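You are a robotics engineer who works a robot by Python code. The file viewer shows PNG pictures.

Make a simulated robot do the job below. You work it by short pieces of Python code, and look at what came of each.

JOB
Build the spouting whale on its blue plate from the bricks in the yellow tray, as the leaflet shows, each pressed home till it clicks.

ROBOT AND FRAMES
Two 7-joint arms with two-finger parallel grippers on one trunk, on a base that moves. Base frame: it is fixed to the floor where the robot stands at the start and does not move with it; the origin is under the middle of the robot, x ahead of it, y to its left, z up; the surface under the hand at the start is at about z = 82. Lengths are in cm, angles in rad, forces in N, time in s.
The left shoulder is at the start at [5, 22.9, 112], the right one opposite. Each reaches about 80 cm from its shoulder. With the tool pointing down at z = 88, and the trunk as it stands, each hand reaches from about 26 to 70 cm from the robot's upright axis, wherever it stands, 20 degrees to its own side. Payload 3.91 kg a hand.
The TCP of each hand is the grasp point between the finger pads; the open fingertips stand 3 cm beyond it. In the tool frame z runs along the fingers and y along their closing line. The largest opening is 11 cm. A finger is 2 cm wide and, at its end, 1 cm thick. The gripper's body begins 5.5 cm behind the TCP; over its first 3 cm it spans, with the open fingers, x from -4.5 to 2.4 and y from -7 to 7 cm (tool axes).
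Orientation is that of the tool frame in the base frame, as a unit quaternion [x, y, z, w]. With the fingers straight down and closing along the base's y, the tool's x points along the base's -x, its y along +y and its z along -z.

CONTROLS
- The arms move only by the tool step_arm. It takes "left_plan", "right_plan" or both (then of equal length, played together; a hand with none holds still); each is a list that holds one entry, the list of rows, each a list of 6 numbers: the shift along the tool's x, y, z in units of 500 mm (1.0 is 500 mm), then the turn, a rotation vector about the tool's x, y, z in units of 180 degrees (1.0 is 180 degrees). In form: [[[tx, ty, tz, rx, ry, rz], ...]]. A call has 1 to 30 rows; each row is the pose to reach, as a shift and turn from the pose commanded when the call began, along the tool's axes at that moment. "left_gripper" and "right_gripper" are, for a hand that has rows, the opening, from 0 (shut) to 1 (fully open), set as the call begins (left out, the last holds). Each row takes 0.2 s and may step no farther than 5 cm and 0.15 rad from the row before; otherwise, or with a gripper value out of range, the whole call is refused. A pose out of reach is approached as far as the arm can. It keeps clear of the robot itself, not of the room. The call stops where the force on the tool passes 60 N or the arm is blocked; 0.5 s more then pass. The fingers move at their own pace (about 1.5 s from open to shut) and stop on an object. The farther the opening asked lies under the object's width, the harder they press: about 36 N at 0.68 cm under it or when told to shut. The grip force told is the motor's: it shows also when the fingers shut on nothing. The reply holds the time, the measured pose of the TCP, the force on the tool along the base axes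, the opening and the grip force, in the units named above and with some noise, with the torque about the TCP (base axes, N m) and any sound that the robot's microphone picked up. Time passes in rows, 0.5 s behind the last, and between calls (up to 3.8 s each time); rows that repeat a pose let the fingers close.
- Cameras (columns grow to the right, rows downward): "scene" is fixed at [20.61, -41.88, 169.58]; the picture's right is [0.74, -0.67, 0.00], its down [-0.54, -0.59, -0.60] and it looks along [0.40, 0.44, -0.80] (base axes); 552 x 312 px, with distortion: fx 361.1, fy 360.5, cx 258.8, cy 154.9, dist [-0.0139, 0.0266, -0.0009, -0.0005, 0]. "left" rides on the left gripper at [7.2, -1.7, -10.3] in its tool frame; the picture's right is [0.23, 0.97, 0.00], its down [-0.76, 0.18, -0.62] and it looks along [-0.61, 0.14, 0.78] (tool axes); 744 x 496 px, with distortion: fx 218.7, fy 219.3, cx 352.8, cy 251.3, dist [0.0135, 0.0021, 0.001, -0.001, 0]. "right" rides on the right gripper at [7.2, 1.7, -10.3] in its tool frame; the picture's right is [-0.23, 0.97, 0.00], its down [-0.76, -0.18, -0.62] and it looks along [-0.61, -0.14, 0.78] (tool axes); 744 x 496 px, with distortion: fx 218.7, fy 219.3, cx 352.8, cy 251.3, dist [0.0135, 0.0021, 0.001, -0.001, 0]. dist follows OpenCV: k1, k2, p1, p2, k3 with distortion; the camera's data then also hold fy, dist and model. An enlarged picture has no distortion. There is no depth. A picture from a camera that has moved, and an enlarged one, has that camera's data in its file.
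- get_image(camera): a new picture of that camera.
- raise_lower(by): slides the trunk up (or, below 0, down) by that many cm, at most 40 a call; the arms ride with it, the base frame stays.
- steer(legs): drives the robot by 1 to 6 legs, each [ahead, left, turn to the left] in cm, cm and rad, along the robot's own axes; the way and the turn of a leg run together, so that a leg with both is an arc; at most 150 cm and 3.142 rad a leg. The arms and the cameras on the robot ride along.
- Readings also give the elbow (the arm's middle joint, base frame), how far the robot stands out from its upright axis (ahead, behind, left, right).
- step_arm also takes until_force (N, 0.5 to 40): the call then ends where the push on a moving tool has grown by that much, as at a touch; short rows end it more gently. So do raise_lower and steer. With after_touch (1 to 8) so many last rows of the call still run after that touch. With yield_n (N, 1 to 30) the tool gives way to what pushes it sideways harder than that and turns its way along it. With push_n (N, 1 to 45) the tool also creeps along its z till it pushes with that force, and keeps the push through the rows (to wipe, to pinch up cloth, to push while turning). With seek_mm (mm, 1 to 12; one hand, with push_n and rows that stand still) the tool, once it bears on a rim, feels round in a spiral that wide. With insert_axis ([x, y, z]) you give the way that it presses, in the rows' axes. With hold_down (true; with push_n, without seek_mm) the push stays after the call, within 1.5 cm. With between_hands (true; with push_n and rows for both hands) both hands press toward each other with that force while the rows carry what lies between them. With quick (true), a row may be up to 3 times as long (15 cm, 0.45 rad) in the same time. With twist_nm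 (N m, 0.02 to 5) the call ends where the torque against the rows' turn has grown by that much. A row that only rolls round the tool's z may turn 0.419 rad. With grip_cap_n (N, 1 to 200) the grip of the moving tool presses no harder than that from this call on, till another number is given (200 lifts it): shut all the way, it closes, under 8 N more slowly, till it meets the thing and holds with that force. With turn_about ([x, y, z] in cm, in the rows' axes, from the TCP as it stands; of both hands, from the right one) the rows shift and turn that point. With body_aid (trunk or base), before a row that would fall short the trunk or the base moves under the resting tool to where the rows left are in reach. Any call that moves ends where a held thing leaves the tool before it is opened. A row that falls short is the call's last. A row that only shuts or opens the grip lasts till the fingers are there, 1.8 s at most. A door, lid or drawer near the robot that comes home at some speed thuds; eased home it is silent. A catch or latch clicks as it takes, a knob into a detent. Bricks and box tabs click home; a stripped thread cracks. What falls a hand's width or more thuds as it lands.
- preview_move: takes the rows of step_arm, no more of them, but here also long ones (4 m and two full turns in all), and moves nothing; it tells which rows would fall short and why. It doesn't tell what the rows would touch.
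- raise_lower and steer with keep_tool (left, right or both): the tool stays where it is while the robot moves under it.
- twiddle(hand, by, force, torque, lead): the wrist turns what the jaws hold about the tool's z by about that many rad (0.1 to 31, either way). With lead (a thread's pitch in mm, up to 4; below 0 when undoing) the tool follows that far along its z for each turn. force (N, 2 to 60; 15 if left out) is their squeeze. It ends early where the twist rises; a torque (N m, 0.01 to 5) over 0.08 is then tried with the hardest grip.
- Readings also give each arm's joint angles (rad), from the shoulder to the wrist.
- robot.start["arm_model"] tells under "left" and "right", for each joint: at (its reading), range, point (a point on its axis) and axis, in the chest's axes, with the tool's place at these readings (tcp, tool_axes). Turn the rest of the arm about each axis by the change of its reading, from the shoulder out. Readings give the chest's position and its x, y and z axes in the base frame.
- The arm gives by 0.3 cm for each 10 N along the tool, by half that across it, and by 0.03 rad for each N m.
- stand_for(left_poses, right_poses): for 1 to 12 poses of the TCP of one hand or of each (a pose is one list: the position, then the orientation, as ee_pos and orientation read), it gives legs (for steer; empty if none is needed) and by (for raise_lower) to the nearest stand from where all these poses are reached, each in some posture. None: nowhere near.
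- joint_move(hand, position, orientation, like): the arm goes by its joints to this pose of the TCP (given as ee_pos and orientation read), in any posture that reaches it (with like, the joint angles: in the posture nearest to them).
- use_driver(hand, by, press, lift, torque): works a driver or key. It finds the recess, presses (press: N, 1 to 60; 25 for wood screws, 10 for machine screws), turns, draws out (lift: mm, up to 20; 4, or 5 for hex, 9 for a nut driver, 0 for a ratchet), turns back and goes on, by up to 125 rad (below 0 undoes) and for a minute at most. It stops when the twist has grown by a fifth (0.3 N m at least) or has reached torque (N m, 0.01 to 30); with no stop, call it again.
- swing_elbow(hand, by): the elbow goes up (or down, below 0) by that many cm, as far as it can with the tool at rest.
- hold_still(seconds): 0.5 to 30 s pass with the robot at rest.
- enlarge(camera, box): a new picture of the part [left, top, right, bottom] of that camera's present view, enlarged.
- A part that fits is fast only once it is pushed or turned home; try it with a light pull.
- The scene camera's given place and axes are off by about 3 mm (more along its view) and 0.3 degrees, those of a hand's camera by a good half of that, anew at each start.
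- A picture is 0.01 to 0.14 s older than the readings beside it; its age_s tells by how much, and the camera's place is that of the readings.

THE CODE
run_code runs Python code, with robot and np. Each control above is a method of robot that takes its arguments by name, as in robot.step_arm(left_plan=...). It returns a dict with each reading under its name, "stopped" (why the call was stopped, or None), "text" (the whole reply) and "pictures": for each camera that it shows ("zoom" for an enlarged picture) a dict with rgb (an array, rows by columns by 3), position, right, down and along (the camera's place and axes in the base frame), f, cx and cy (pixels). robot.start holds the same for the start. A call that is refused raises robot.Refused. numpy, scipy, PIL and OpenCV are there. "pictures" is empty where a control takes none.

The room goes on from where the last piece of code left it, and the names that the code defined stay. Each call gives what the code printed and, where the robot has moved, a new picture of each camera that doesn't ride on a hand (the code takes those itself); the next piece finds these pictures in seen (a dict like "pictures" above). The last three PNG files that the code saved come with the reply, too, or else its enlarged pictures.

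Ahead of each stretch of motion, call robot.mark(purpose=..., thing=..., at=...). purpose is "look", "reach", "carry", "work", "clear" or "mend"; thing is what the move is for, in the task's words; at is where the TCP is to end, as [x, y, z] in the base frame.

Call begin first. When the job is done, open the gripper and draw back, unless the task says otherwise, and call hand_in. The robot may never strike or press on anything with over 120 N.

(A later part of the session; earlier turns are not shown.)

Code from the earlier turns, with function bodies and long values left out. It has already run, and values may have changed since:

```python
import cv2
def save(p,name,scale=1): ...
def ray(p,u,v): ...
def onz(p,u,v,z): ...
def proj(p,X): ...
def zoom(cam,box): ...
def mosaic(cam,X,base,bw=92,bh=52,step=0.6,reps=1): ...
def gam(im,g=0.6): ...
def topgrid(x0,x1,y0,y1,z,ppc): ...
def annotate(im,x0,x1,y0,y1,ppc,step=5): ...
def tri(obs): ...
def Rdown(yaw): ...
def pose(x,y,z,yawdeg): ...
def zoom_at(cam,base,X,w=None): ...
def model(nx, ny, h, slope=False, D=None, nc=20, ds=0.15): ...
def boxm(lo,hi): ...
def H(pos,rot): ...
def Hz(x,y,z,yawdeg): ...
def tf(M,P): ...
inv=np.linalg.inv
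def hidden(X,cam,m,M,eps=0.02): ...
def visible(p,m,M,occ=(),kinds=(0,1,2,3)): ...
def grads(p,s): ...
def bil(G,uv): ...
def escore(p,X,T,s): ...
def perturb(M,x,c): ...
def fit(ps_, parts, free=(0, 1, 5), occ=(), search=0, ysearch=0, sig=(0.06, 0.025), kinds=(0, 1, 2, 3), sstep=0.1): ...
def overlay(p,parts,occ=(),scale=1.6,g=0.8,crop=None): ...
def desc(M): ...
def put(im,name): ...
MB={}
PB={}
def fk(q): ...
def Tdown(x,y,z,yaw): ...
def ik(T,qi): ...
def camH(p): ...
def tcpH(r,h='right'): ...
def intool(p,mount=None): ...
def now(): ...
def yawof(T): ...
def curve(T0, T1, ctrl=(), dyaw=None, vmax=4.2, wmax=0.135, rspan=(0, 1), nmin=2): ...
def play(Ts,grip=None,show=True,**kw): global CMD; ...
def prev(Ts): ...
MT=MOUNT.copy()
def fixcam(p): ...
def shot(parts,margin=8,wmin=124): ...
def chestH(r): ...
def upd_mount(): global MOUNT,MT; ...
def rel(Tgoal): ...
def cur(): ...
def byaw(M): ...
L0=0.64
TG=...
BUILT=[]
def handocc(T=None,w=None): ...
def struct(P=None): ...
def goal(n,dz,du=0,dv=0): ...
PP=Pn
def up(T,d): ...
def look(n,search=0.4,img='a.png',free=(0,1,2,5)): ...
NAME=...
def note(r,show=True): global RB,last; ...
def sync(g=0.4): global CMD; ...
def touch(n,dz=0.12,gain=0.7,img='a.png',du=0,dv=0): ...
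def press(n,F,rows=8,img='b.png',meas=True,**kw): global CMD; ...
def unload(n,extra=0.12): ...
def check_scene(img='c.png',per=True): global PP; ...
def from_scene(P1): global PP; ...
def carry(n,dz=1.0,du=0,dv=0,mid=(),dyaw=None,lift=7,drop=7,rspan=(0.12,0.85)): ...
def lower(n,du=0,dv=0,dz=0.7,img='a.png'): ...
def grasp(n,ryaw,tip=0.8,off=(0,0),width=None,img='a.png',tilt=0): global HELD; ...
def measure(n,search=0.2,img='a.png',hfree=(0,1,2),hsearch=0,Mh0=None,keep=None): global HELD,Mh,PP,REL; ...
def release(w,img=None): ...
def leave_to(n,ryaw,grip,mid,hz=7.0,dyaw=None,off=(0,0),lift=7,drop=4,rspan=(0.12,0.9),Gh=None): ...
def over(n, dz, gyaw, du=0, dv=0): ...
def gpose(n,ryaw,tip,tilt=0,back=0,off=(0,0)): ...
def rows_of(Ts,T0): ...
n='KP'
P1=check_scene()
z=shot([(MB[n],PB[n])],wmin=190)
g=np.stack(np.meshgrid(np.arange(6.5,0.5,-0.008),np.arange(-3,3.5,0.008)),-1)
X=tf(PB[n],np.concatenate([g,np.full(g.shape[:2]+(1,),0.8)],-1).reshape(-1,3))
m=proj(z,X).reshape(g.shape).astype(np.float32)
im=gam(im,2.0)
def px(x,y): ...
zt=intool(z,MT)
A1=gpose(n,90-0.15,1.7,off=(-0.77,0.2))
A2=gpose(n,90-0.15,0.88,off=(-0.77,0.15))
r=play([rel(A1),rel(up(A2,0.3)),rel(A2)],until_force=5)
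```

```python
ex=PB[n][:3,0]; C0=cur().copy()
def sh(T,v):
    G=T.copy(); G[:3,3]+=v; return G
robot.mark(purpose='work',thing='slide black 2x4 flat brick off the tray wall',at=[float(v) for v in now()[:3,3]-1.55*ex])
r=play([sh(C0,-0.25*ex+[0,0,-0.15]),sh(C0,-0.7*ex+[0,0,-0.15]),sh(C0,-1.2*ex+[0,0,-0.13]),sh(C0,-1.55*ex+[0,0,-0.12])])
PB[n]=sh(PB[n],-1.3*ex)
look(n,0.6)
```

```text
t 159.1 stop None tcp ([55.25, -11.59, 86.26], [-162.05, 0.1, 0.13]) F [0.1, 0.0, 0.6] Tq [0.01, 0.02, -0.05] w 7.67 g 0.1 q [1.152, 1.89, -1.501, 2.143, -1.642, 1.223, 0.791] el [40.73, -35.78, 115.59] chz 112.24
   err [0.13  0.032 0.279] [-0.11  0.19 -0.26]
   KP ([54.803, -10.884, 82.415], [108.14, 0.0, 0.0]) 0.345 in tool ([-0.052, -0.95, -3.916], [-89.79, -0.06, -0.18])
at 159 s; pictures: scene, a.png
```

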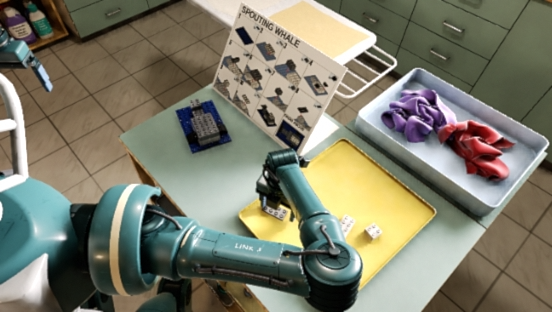

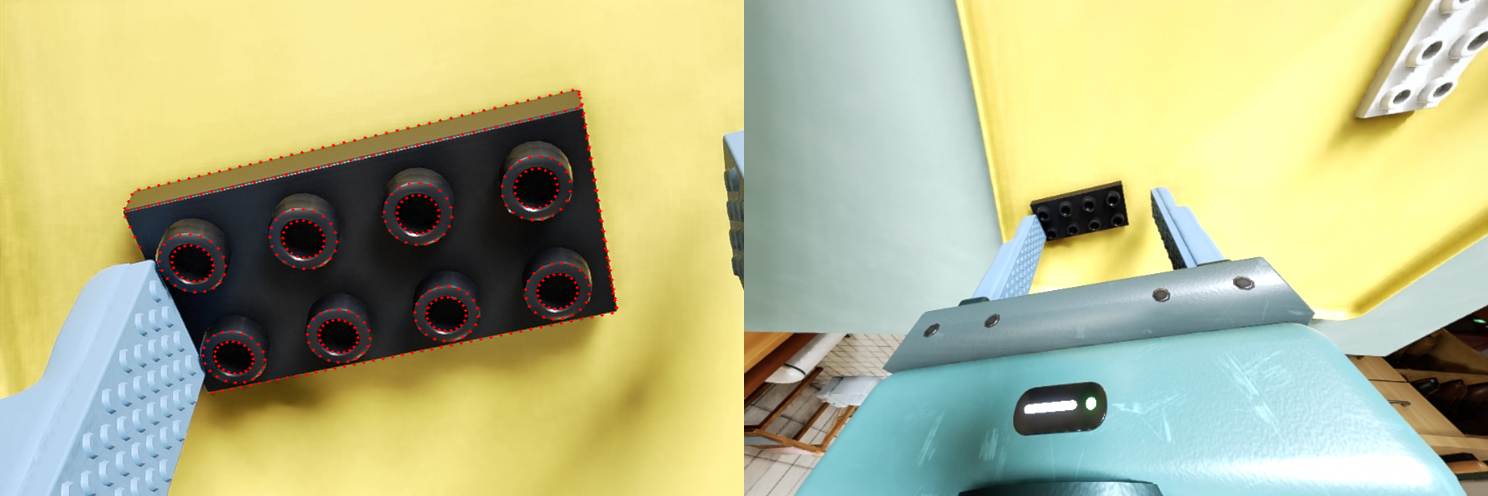

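```python
sync()
G=gpose(n,90-0.15,0.2,off=(0,0.65))
robot.mark(purpose='reach',thing=NAME[n],at=[float(v) for v in G[:3,3]])
r=play([rel(gpose(n,90-0.15,0.95,off=(-0.3,0.45))),rel(up(G,0.5)),rel(up(G,0.15)),rel(G)],until_force=5)
look(n,0.3,None); d=(inv(now())@PB[n])[2,3]
assert d<3.35 and r['right_contact_force'][2]<3
r=play([cur()],grip=0); look(n,0.3); HELD=inv(now())@PB[n]
```

```text
t 160.5 stop None tcp ([54.32, -11.0, 85.43], [-161.94, 0.08, 0.24]) F [0.3, 1.0, -0.2] Tq [-0.02, 0.02, 0.02] w 7.67 g 0.2 q [1.134, 1.878, -1.517, 2.173, -1.674, 1.199, 0.836] el [40.83, -35.7, 115.51] chz 112.24
   err [-0.068 -0.136 -0.196] [-0.17  0.1  -0.22]
   KP ([54.839, -10.916, 82.317], [108.02, 0.0, 0.0]) 0.341 in tool ([-0.781, -0.075, -3.101], [-89.9, -0.1, -0.01])
t 161.6 stop None tcp ([54.31, -11.01, 85.43], [-161.94, 0.08, 0.24]) F [0.2, -0.3, 0.9] Tq [-0.02, 0.01, -0.02] w 6.28 g 35.8 q [1.134, 1.878, -1.517, 2.173, -1.674, 1.199, 0.836] el [40.83, -35.7, 115.51] chz 112.24
   err [-0.078 -0.147 -0.196] [-0.17  0.1  -0.22]
   KP ([54.861, -10.989, 82.32], [108.08, 0.0, 0.0]) 0.332 in tool ([-0.793, -0.006, -3.098], [-89.85, -0.11, -0.01])
at 162 s; pictures: scene, a.png
```

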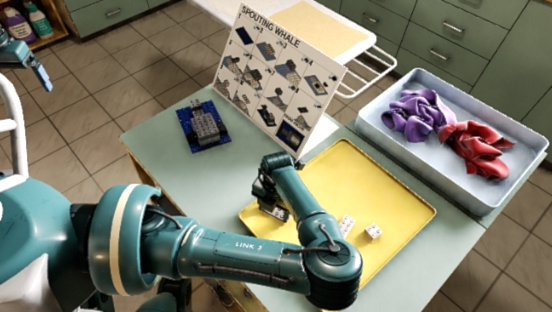

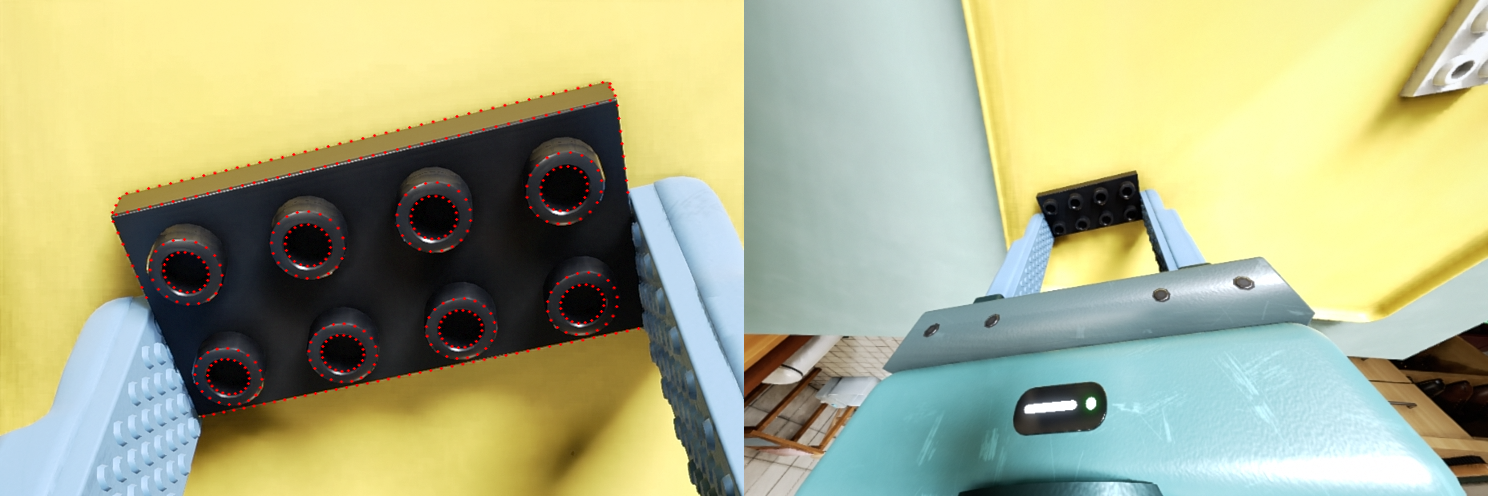

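```python
SOFF=np.array([0.0,0.42]); from_scene(P1)
carry(n,dz=1.2,mid=[[56,8,95]],drop=4,lift=7)
D=measure(n,0.4,hfree=range(6))
Lc=robot.get_image(camera='left')['pictures']['left']; print(proj(Lc,tf(PP,[-7,0,4])))
save(zoom_at('left',Lc,tf(PP,[-6,0,4])),'b.png',1.6)
```

```text
goal yaw -109.1 from -161.9
t 165.5 stop None tcp ([61.14, 33.99, 90.86], [-108.64, -0.07, 0.09]) F [-0.5, -0.4, -0.2] Tq [0.01, -0.02, -0.03] w 6.28 g 35.9 q [1.45, 0.316, -1.33, 0.724, -1.798, 1.618, -0.021] el [49.33, 6.53, 108.85] chz 111.93
   err [-0.18  -0.048  0.154] [0.06 0.28 0.32]
  slip [ 0.01  -0.017 -0.031] 0.23 plate ([58.77, 26.933, 81.978], [-108.78, 0.1, -0.07]) 0.281
  OFF ([0.032, -0.084, 1.34], [0.12, -0.14, -0.22])
[ 64.6118997  178.62136987]
at 165 s; pictures: scene, a.png, b.png
```

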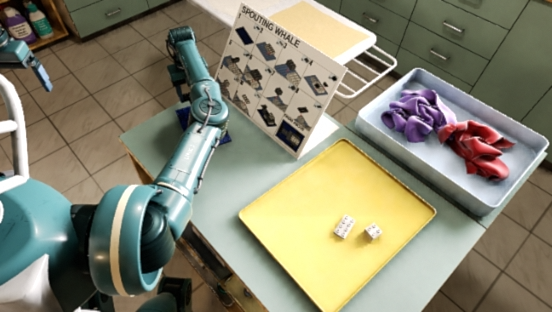

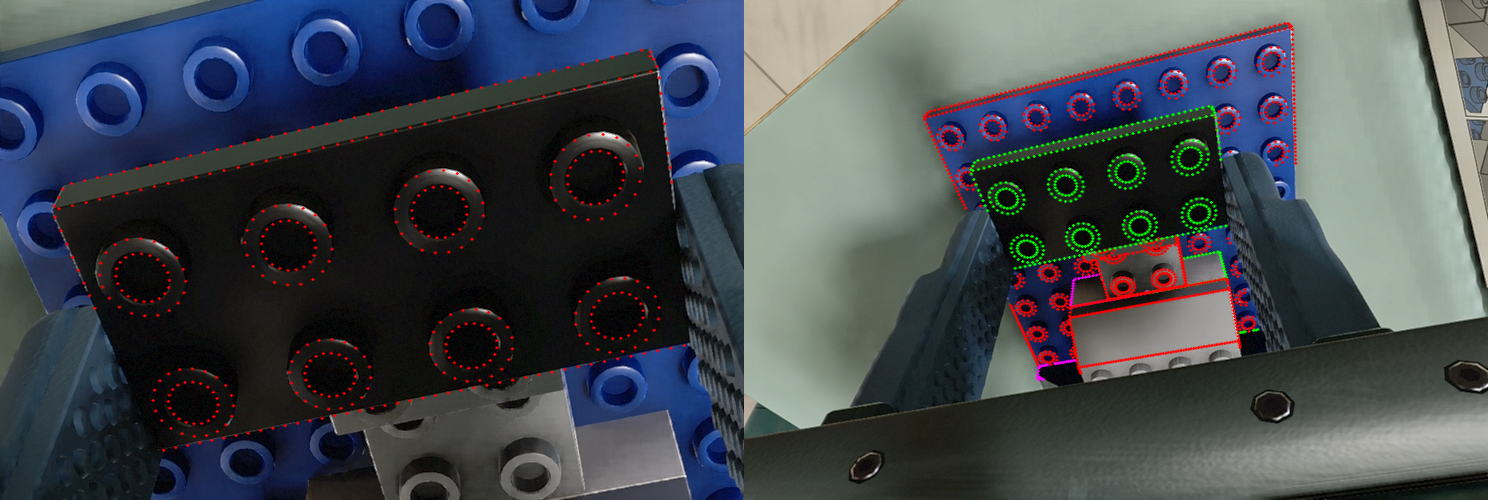

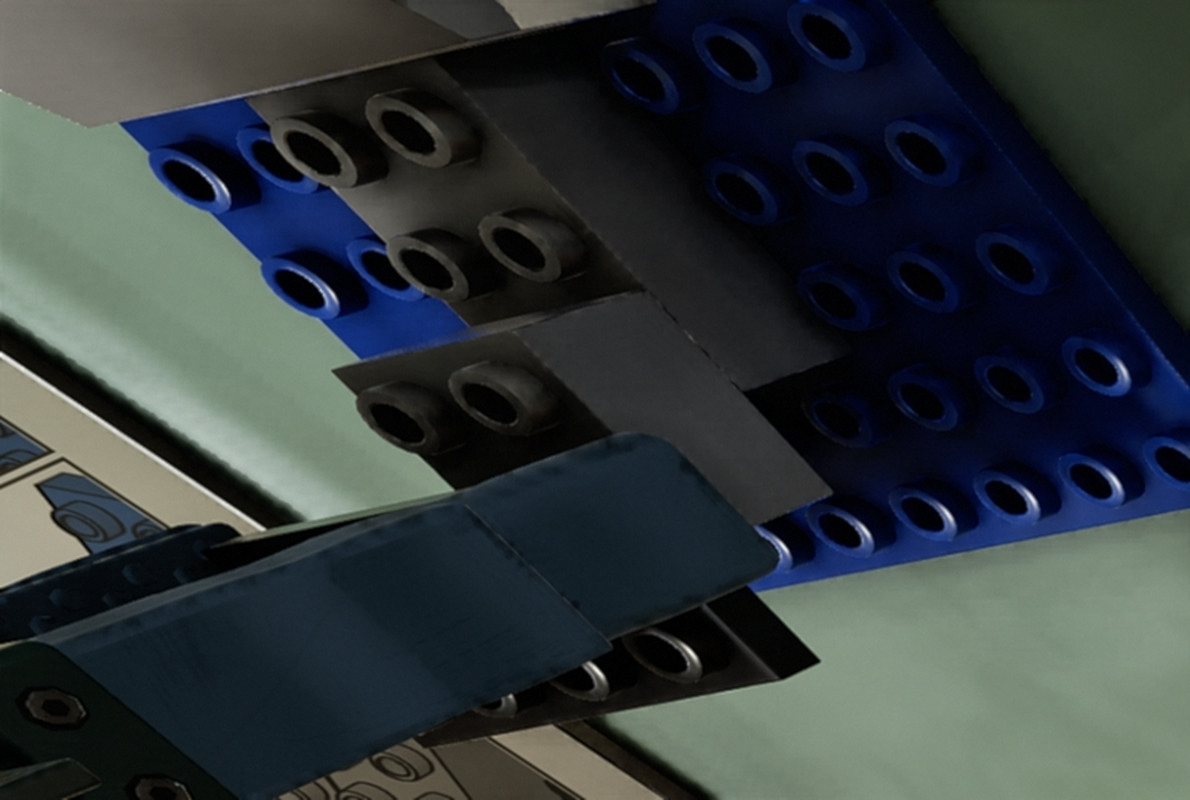

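```python
sync()
D=touch(n,dz=0.22,gain=0.6)
put(cv2.resize(gam(zoom_at('left',Lc,tf(PP,[-6,0,4]))['rgb'],0.7),None,fx=1.4,fy=1.4),'b.png')
```

```text
t 166.6 stop None tcp ([61.27, 33.93, 89.8], [-108.96, 0.21, 0.29]) F [0.8, -0.7, 2.4] Tq [0.06, -0.03, 0.02] w 6.28 g 35.3 q [1.433, 0.318, -1.337, 0.73, -1.806, 1.595, -0.012] el [49.33, 6.5, 108.44] chz 111.93
   err [ 0.072  0.06  -0.011] [ 0.02 -0.1  -0.01]
  slip [-0.004 -0.005 -0.029] 0.218 plate ([58.886, 27.007, 81.962], [-108.5, 0.0, 0.15]) 0.284
  OFF ([0.043, 0.002, 0.24], [-0.48, 0.18, 0.05])
at 167 s; pictures: scene, a.png, b.png
```

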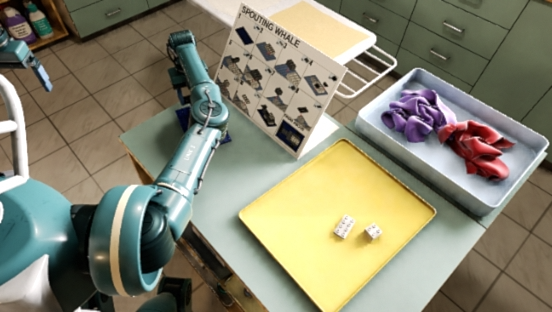

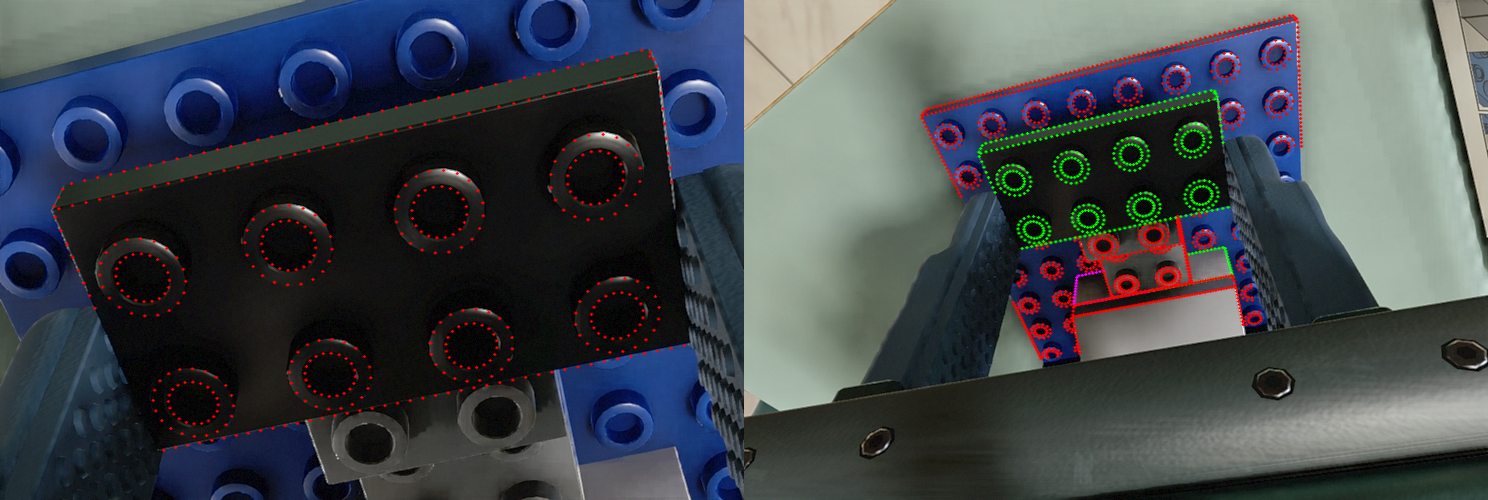

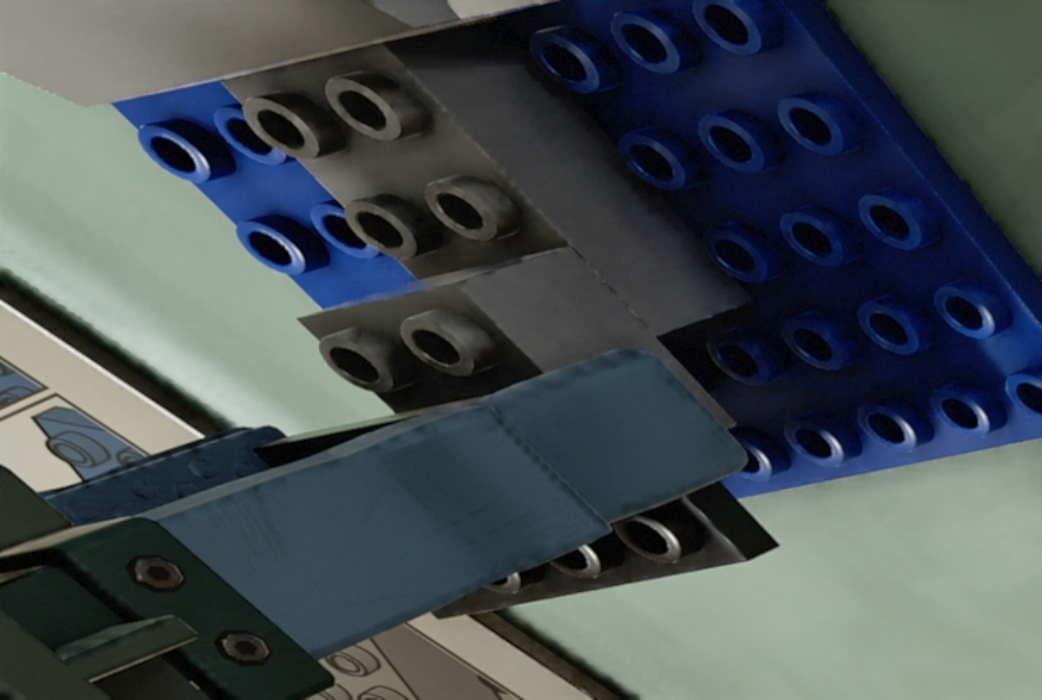

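```python
eu=PP[:3,0].copy(); eu[2]=0; C0=cur().copy()
r=play([sh(C0,0.1*eu+[0,0,-0.2]),sh(C0,0.17*eu+[0,0,-0.4]),sh(C0,0.22*eu+[0,0,-0.58])])
D=measure(n,0.2)
put(cv2.resize(gam(zoom_at('left',Lc,tf(PP,[-6,0,4]))['rgb'],0.7),None,fx=1.4,fy=1.4),'b.png')
```

```text
t 167.5 stop None tcp ([61.16, 33.92, 89.4], [-108.96, 0.37, 0.27]) F [2.0, 1.9, 4.8] Tq [0.08, 0.02, 0.02] w 6.28 g 36.2 q [1.428, 0.325, -1.337, 0.744, -1.806, 1.588, -0.007] el [48.89, 6.29, 108.11] chz 111.93
  >> ['heard: click']
   err [0.117 0.195 0.326] [ 0.19 -0.17  0.2 ]
  slip [-0.007 -0.004 -0.021] 0.222 plate ([58.879, 26.941, 82.021], [-108.37, -0.02, 0.18]) 0.283
  OFF ([0.049, 0.005, -0.055], [-0.41, 0.38, 0.03])
at 168 s; pictures: scene, a.png, b.png
```

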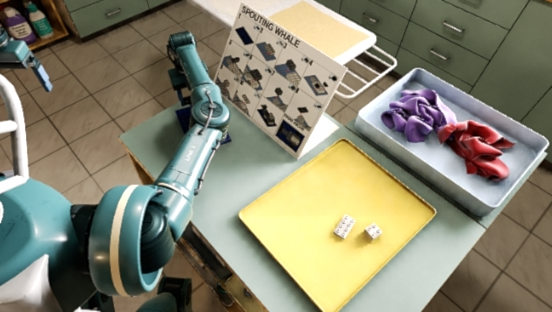

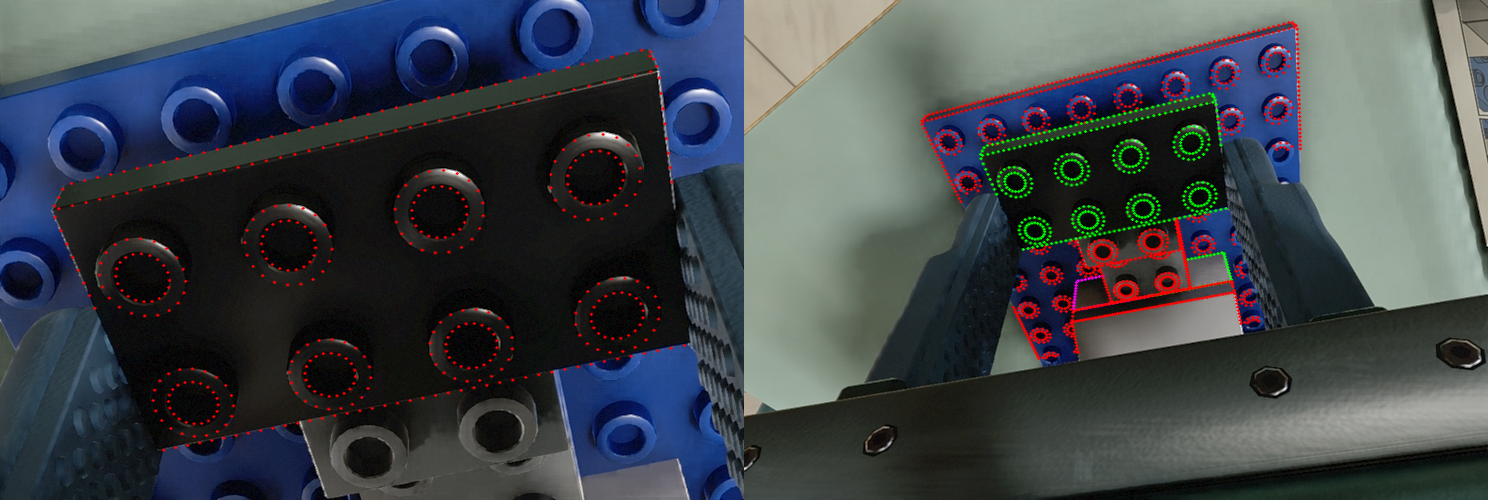

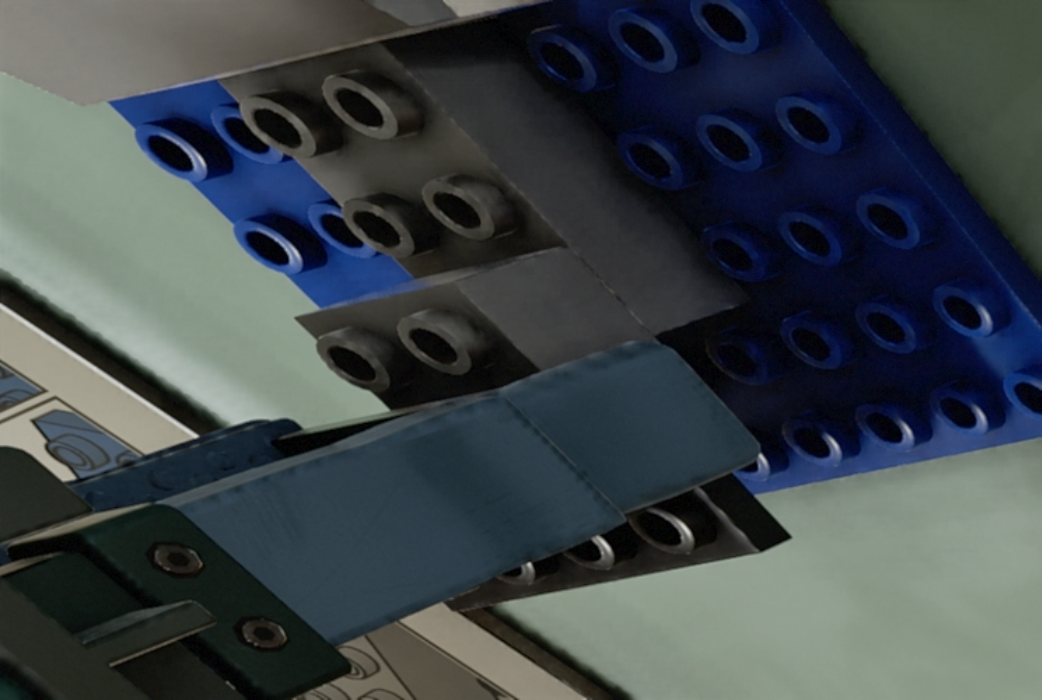

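```python
robot.mark(purpose='clear',thing=NAME[n],at=[float(v) for v in up(now(),4)[:3,3]])
r=play([sh(cur(),-0.08*eu+[0,0,0.16])])
release(7.8)
BUILT.append('KP')
n='W2'; PB[n][:2,3]+=[0.25,-0.2]
leave_to(n,-90,None,[[58,20,97],[58,-3,96],[64,-24,94]],lift=6)
look(n); P1=check_scene()
put(cv2.resize(gam(zoom_at('left',Lc,tf(PP,[-6,0,4]))['rgb'],0.7),None,fx=1.4,fy=1.4),'b.png')
```

```text
t 167.9 stop None tcp ([61.14, 33.87, 89.4], [-108.96, 0.31, 0.36]) F [0.6, 0.6, 1.5] Tq [0.06, -0.02, 0.0] w 6.28 g 35.9 q [1.428, 0.326, -1.337, 0.747, -1.806, 1.59, -0.005] el [49.66, 6.14, 108.26] chz 111.92
   err [0.072 0.077 0.167] [ 0.12 -0.13  0.19]
t 168.8 stop None tcp ([61.28, 33.73, 89.35], [-108.96, 0.28, 0.2]) F [-0.6, 0.4, 0.6] Tq [0.0, -0.01, -0.02] w 7.8 g 0.1 q [1.424, 0.328, -1.337, 0.749, -1.806, 1.59, -0.005] el [49.3, 6.08, 108.24] chz 111.93
   err [ 0.113  0.05  -0.002] [ 0.1  -0.13  0.1 ]
t 174.0 stop None tcp ([69.61, -32.16, 89.39], [-99.82, 0.03, 0.32]) F [0.3, -0.5, -0.2] Tq [0.0, -0.01, 0.0] w 7.8 g 0.0 q [1.276, 1.897, -1.546, 1.292, -1.407, 1.347, -1.19] el [40.52, -36.26, 114.67] chz 112.15
   err [ 0.208  0.147 -0.02 ] [ 0.01 -0.36  0.27]
   W2 ([69.161, -32.325, 82.331], [-9.7, 0.0, 0.0]) 0.283 in tool ([0.133, -0.283, -6.947], [90.02, 0.35, -0.07])
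  scene plate ([58.74, 27.325, 81.98], [-108.98, 0.0, 0.0]) 0.307
at 174 s; pictures: scene, a.png, c.png, b.png
```

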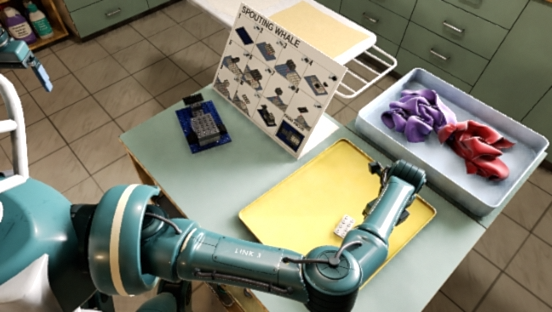

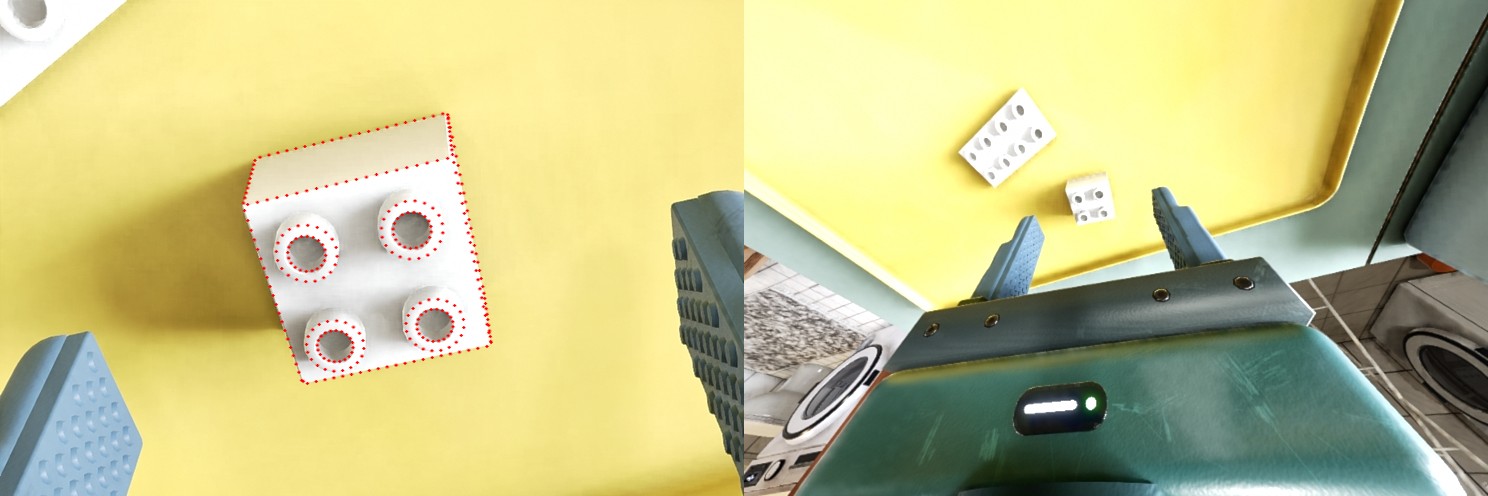

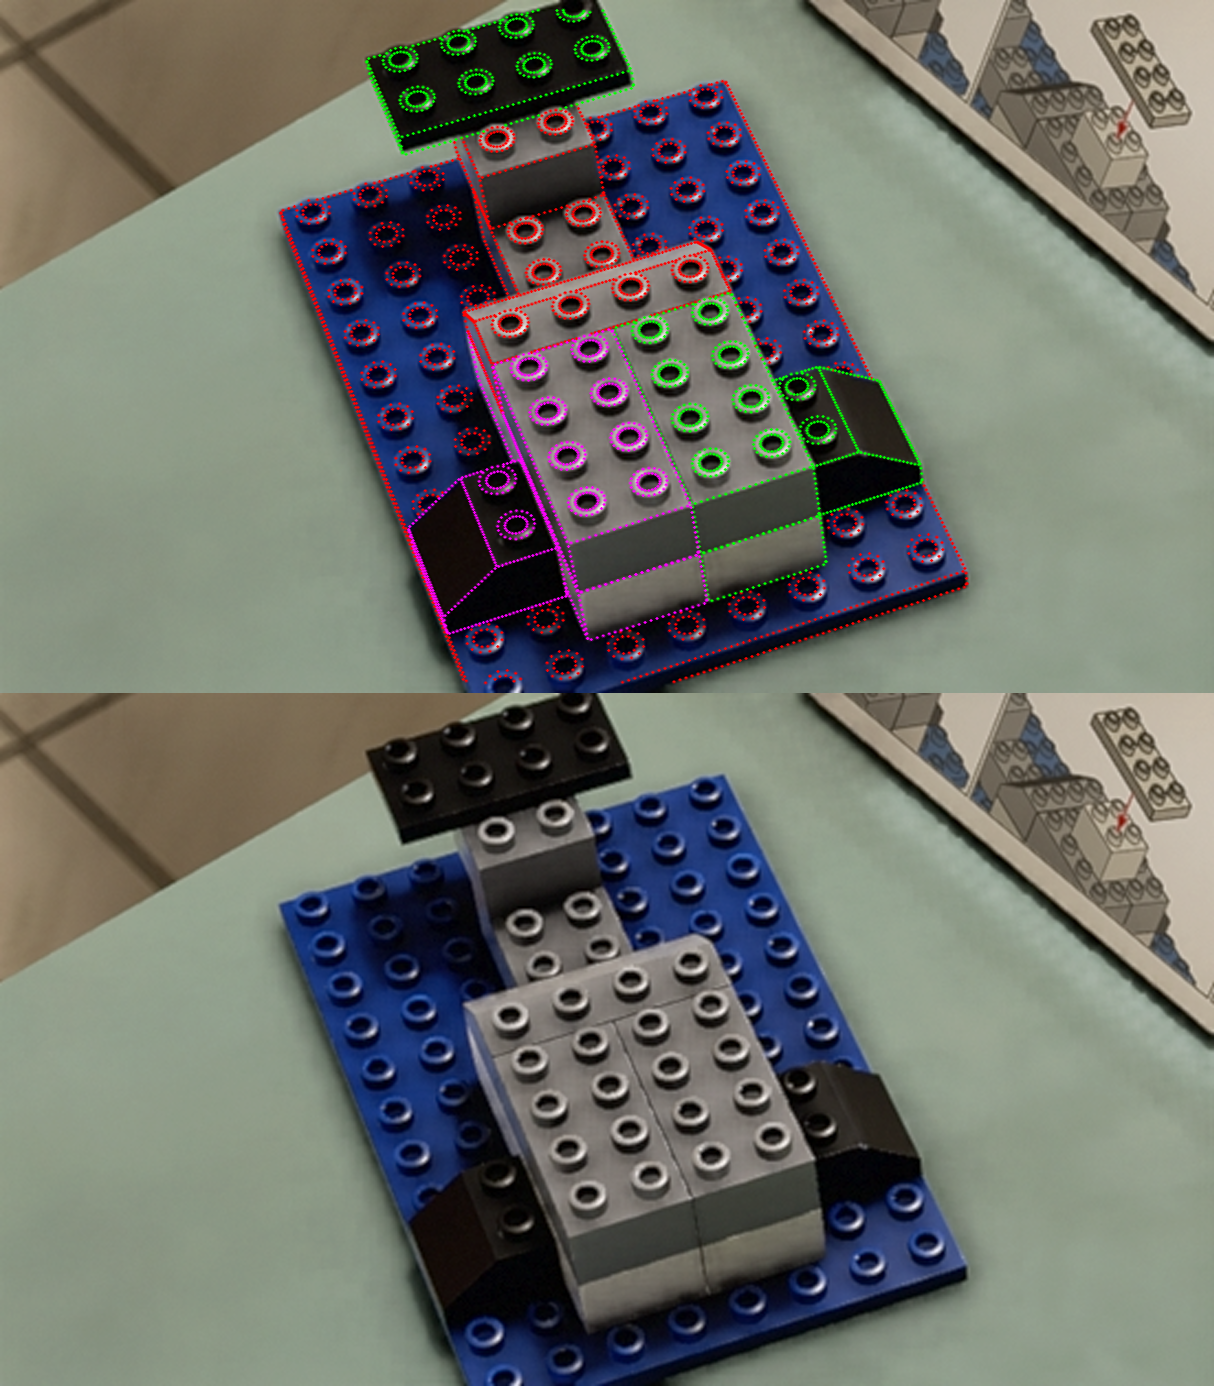

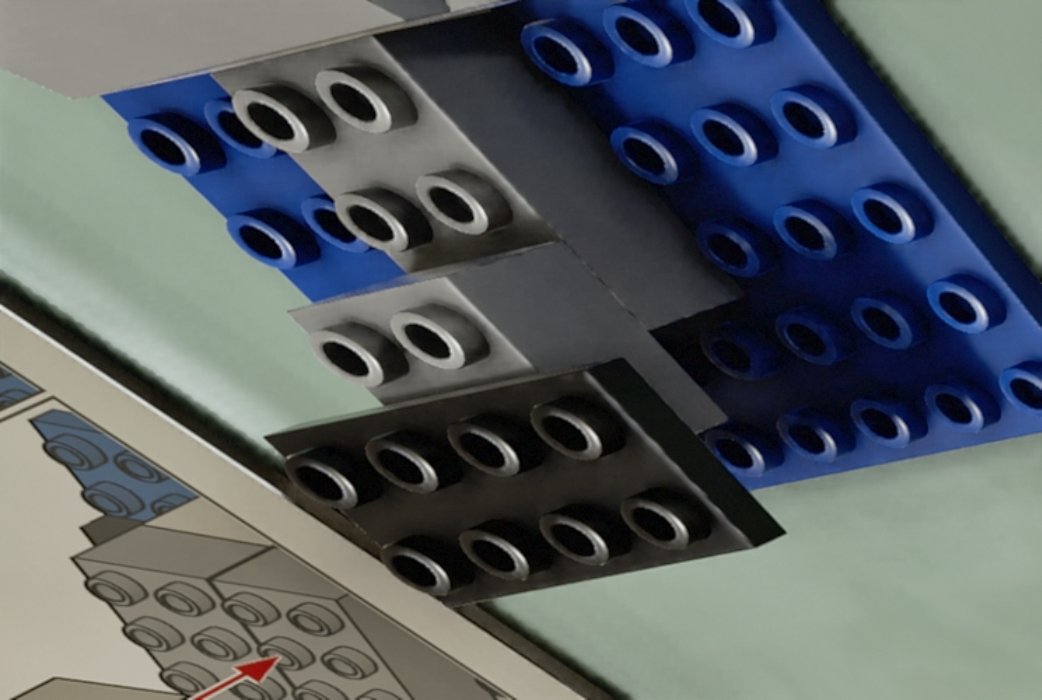

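```python
TG['W2']=Hz(4.8,0,L0+3.84,90); from_scene(P1)
grasp(n,-90,tip=0.85,width=3.2)
carry(n,dz=1.2,mid=[[62,-15,95],[57.5,3,96]],drop=4,lift=7)
D=measure(n,0.4,'b.png')
```

```text
down F [-0.2, -0.3, -0.4] None [-0.18 -0.28  0.24]
  grip 3.02 35.8 [-1.1, -0.4, 0.0]
   W2 ([69.051, -32.372, 82.499], [-9.98, 0.0, 0.0]) 0.288 in tool ([-0.242, 0.031, -3.92], [90.21, -0.24, 0.02])
  goal yaw -108.9 from -100.0
t 180.8 stop None tcp ([57.32, 22.84, 91.36], [-108.64, -0.05, -0.32]) F [0.2, -0.6, -0.3] Tq [0.01, 0.02, -0.03] w 3.02 g 35.9 q [1.34, 0.771, -1.279, 1.489, -1.74, 1.684, 0.272] el [53.67, -7.03, 107.2] chz 112.12
   err [ 0.073  0.478 -0.404] [-0.04  0.18  0.23]
  slip [ 0.017 -0.014 -0.043] 0.322 plate ([58.747, 27.016, 81.865], [-108.47, 0.2, -0.09]) 0.287
  OFF ([-0.382, -0.096, 0.926], [-0.04, -0.3, -0.06])
at 181 s; pictures: scene, a.png, b.png
```

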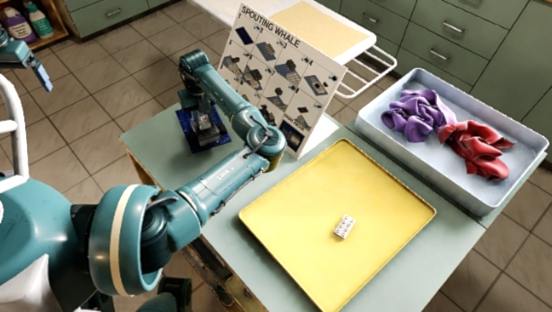

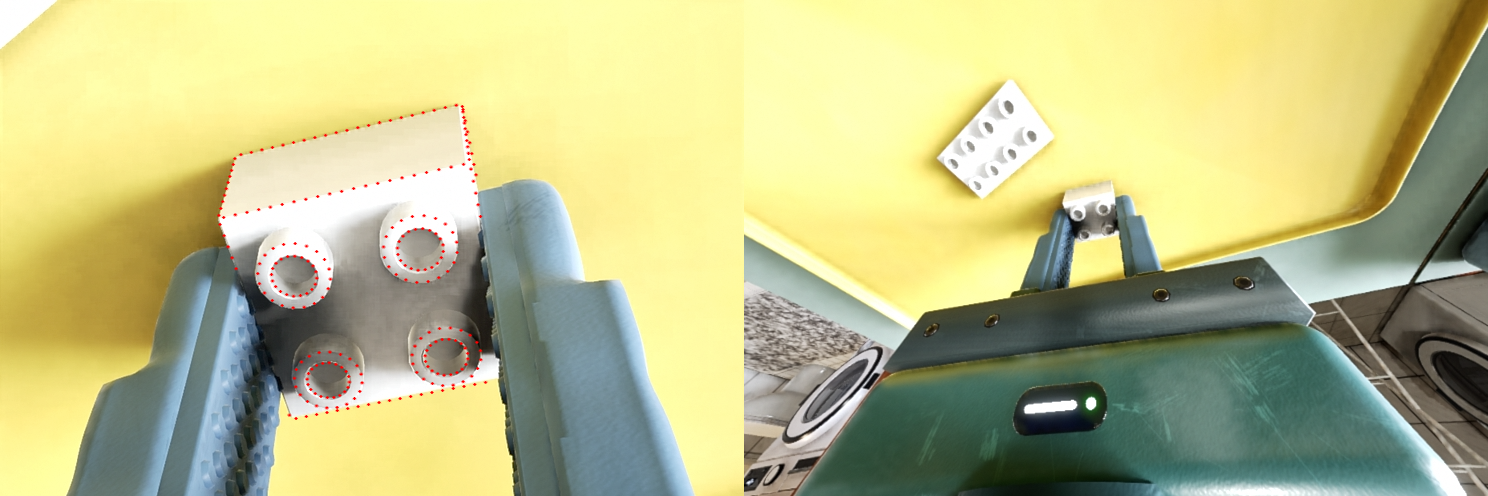

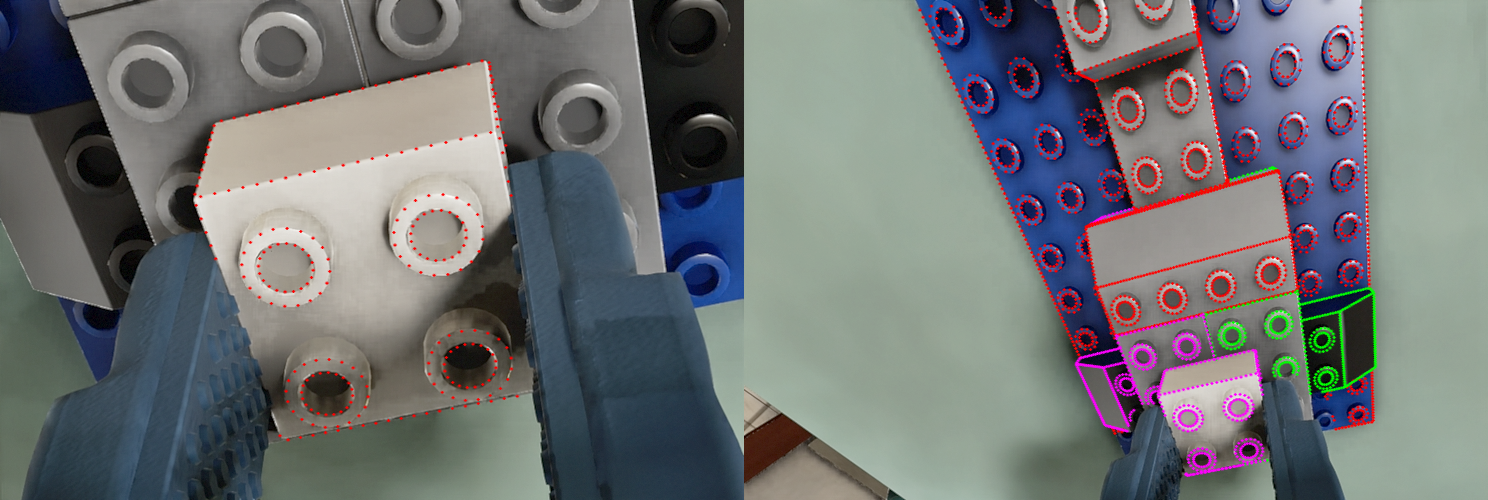

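```python
D=measure(n,0,None,keep=False)
D=lower(n,dz=0.65,img=None)
assert last['stopped'] is None
D=touch(n,gain=0.6)
assert abs(D[0,3])<0.08 and abs(D[1,3])<0.08
D=press(n,20,7)
```

```text
slip [ 0.017 -0.014 -0.043] 0.32 plate ([58.747, 27.014, 81.865], [-108.46, 0.18, -0.08]) 0.293
  OFF ([-0.365, -0.11, 0.881], [-0.04, -0.28, -0.08])
t 181.5 stop None tcp ([57.34, 22.25, 91.24], [-108.71, 0.48, -0.08]) F [1.3, -0.2, 0.2] Tq [-0.02, -0.01, -0.04] w 3.02 g 36.4 q [1.333, 0.792, -1.278, 1.515, -1.745, 1.676, 0.278] el [53.63, -7.76, 107.28] chz 112.12
   err [-0.014 -0.248  0.3  ] [ 0.05 -0.14  0.09]
  slip [-0.001  0.    -0.004] 0.318 plate ([58.721, 26.856, 82.03], [-108.47, 0.12, -0.0]) 0.282
  OFF ([0.077, 0.061, 0.781], [-0.05, 0.21, 0.14])
t 182.3 stop None tcp ([57.11, 22.2, 90.73], [-108.65, 0.23, -0.12]) F [-1.6, -1.0, 7.7] Tq [0.07, 0.04, 0.03] w 3.02 g 36.0 q [1.326, 0.789, -1.279, 1.511, -1.745, 1.672, 0.278] el [53.78, -7.62, 107.05] chz 112.14
   err [-0.153 -0.312  0.687] [ 0.04 -0.05  0.02]
  slip [-0.004  0.001  0.002] 0.312 plate ([58.686, 26.871, 82.102], [-108.45, 0.16, -0.07]) 0.289
  OFF ([0.137, -0.062, 0.44], [-0.09, -0.08, -0.02])
Traceback (most recent call last):
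  File "code72", line 6, in <module>
    assert abs(D[0,3])<0.08 and abs(D[1,3])<0.08
           ^^^^^^^^^^^^^^^^^^^^^^^^^^^^^^^^^^^^^
AssertionError
at 182 s; pictures: scene, a.png
```

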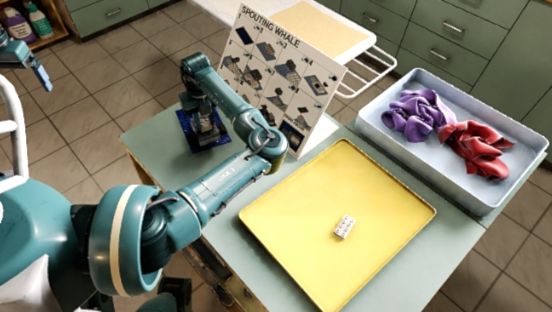

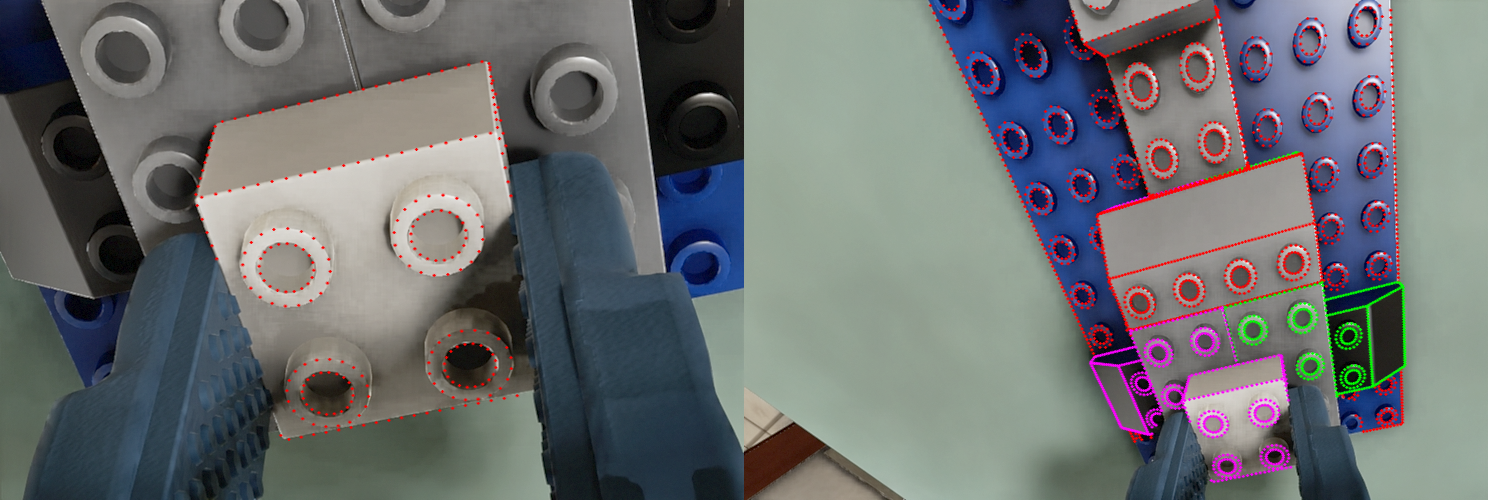

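```python
C0=cur().copy()
r=play([sh(C0,[0.01,0.02,0.35]),sh(C0,[0.03,0.06,0.45])])
D=measure(n,0.2)
```

```text
t 183.0 stop None tcp ([57.23, 22.23, 90.79], [-108.8, -0.15, -0.39]) F [-0.4, 0.6, 0.5] Tq [-0.01, -0.01, 0.0] w 3.02 g 36.2 q [1.33, 0.785, -1.279, 1.504, -1.744, 1.677, 0.274] el [53.6, -7.32, 107.35] chz 112.11
   err [-0.111 -0.335  0.144] [-0.18  0.11  0.2 ]
  slip [ 0.001 -0.003 -0.006] 0.321 plate ([58.653, 26.855, 82.008], [-108.33, 0.15, -0.11]) 0.289
  OFF ([0.073, 0.001, 0.437], [-0.03, -0.32, -0.05])
at 183 s; pictures: scene, a.png
```

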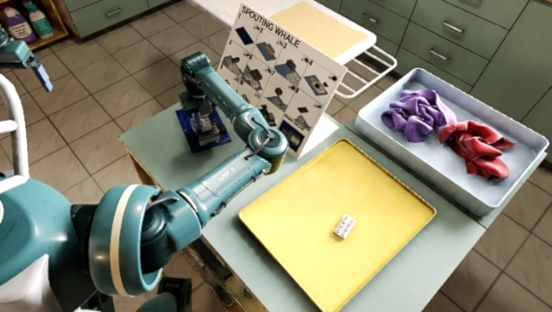

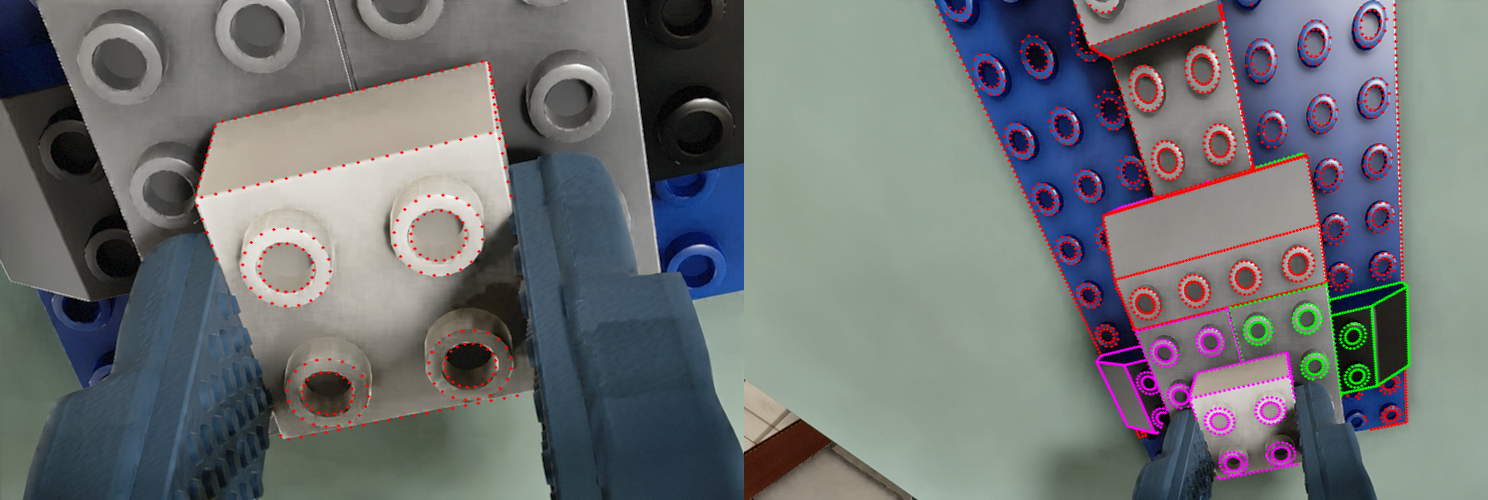

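```python
C0=cur().copy()
r=play([sh(C0,-0.07*eu+[0,0,-0.05]),sh(C0,-0.07*eu+[0,0,-0.32])])
D=measure(n,0.2)
assert abs(D[0,3])<0.06 and abs(D[1,3])<0.06 and D[2,3]<0.4
D=press(n,20,7)
```

```text
t 183.8 stop None tcp ([57.23, 22.35, 90.79], [-108.8, 0.04, -0.25]) F [0.2, -0.6, 3.6] Tq [-0.04, 0.0, -0.02] w 3.02 g 36.4 q [1.328, 0.784, -1.281, 1.504, -1.747, 1.674, 0.276] el [53.6, -7.32, 107.35] chz 112.13
   err [-0.247 -0.233  0.334] [-0.11 -0.06 -0.02]
  slip [-0.    -0.001 -0.002] 0.312 plate ([58.562, 26.959, 81.962], [-108.69, 0.17, -0.05]) 0.289
  OFF ([0.009, 0.006, 0.355], [0.12, -0.23, 0.02])
t 185.4 stop None tcp ([57.21, 22.32, 90.42], [-108.81, 0.2, -0.28]) F [0.4, -4.0, 20.3] Tq [-0.19, 0.09, -0.01] w 3.02 g 36.1 q [1.319, 0.782, -1.281, 1.499, -1.752, 1.665, 0.272] el [54.16, -7.27, 106.67] chz 112.12
  >> ['heard: click']
  slip [-0.001  0.    -0.004] 0.313 plate ([58.653, 26.908, 82.012], [-108.72, 0.16, 0.03]) 0.291
  OFF ([0.005, 0.006, 0.022], [0.11, -0.07, 0.06])
at 185 s; pictures: scene, a.png, b.png
```

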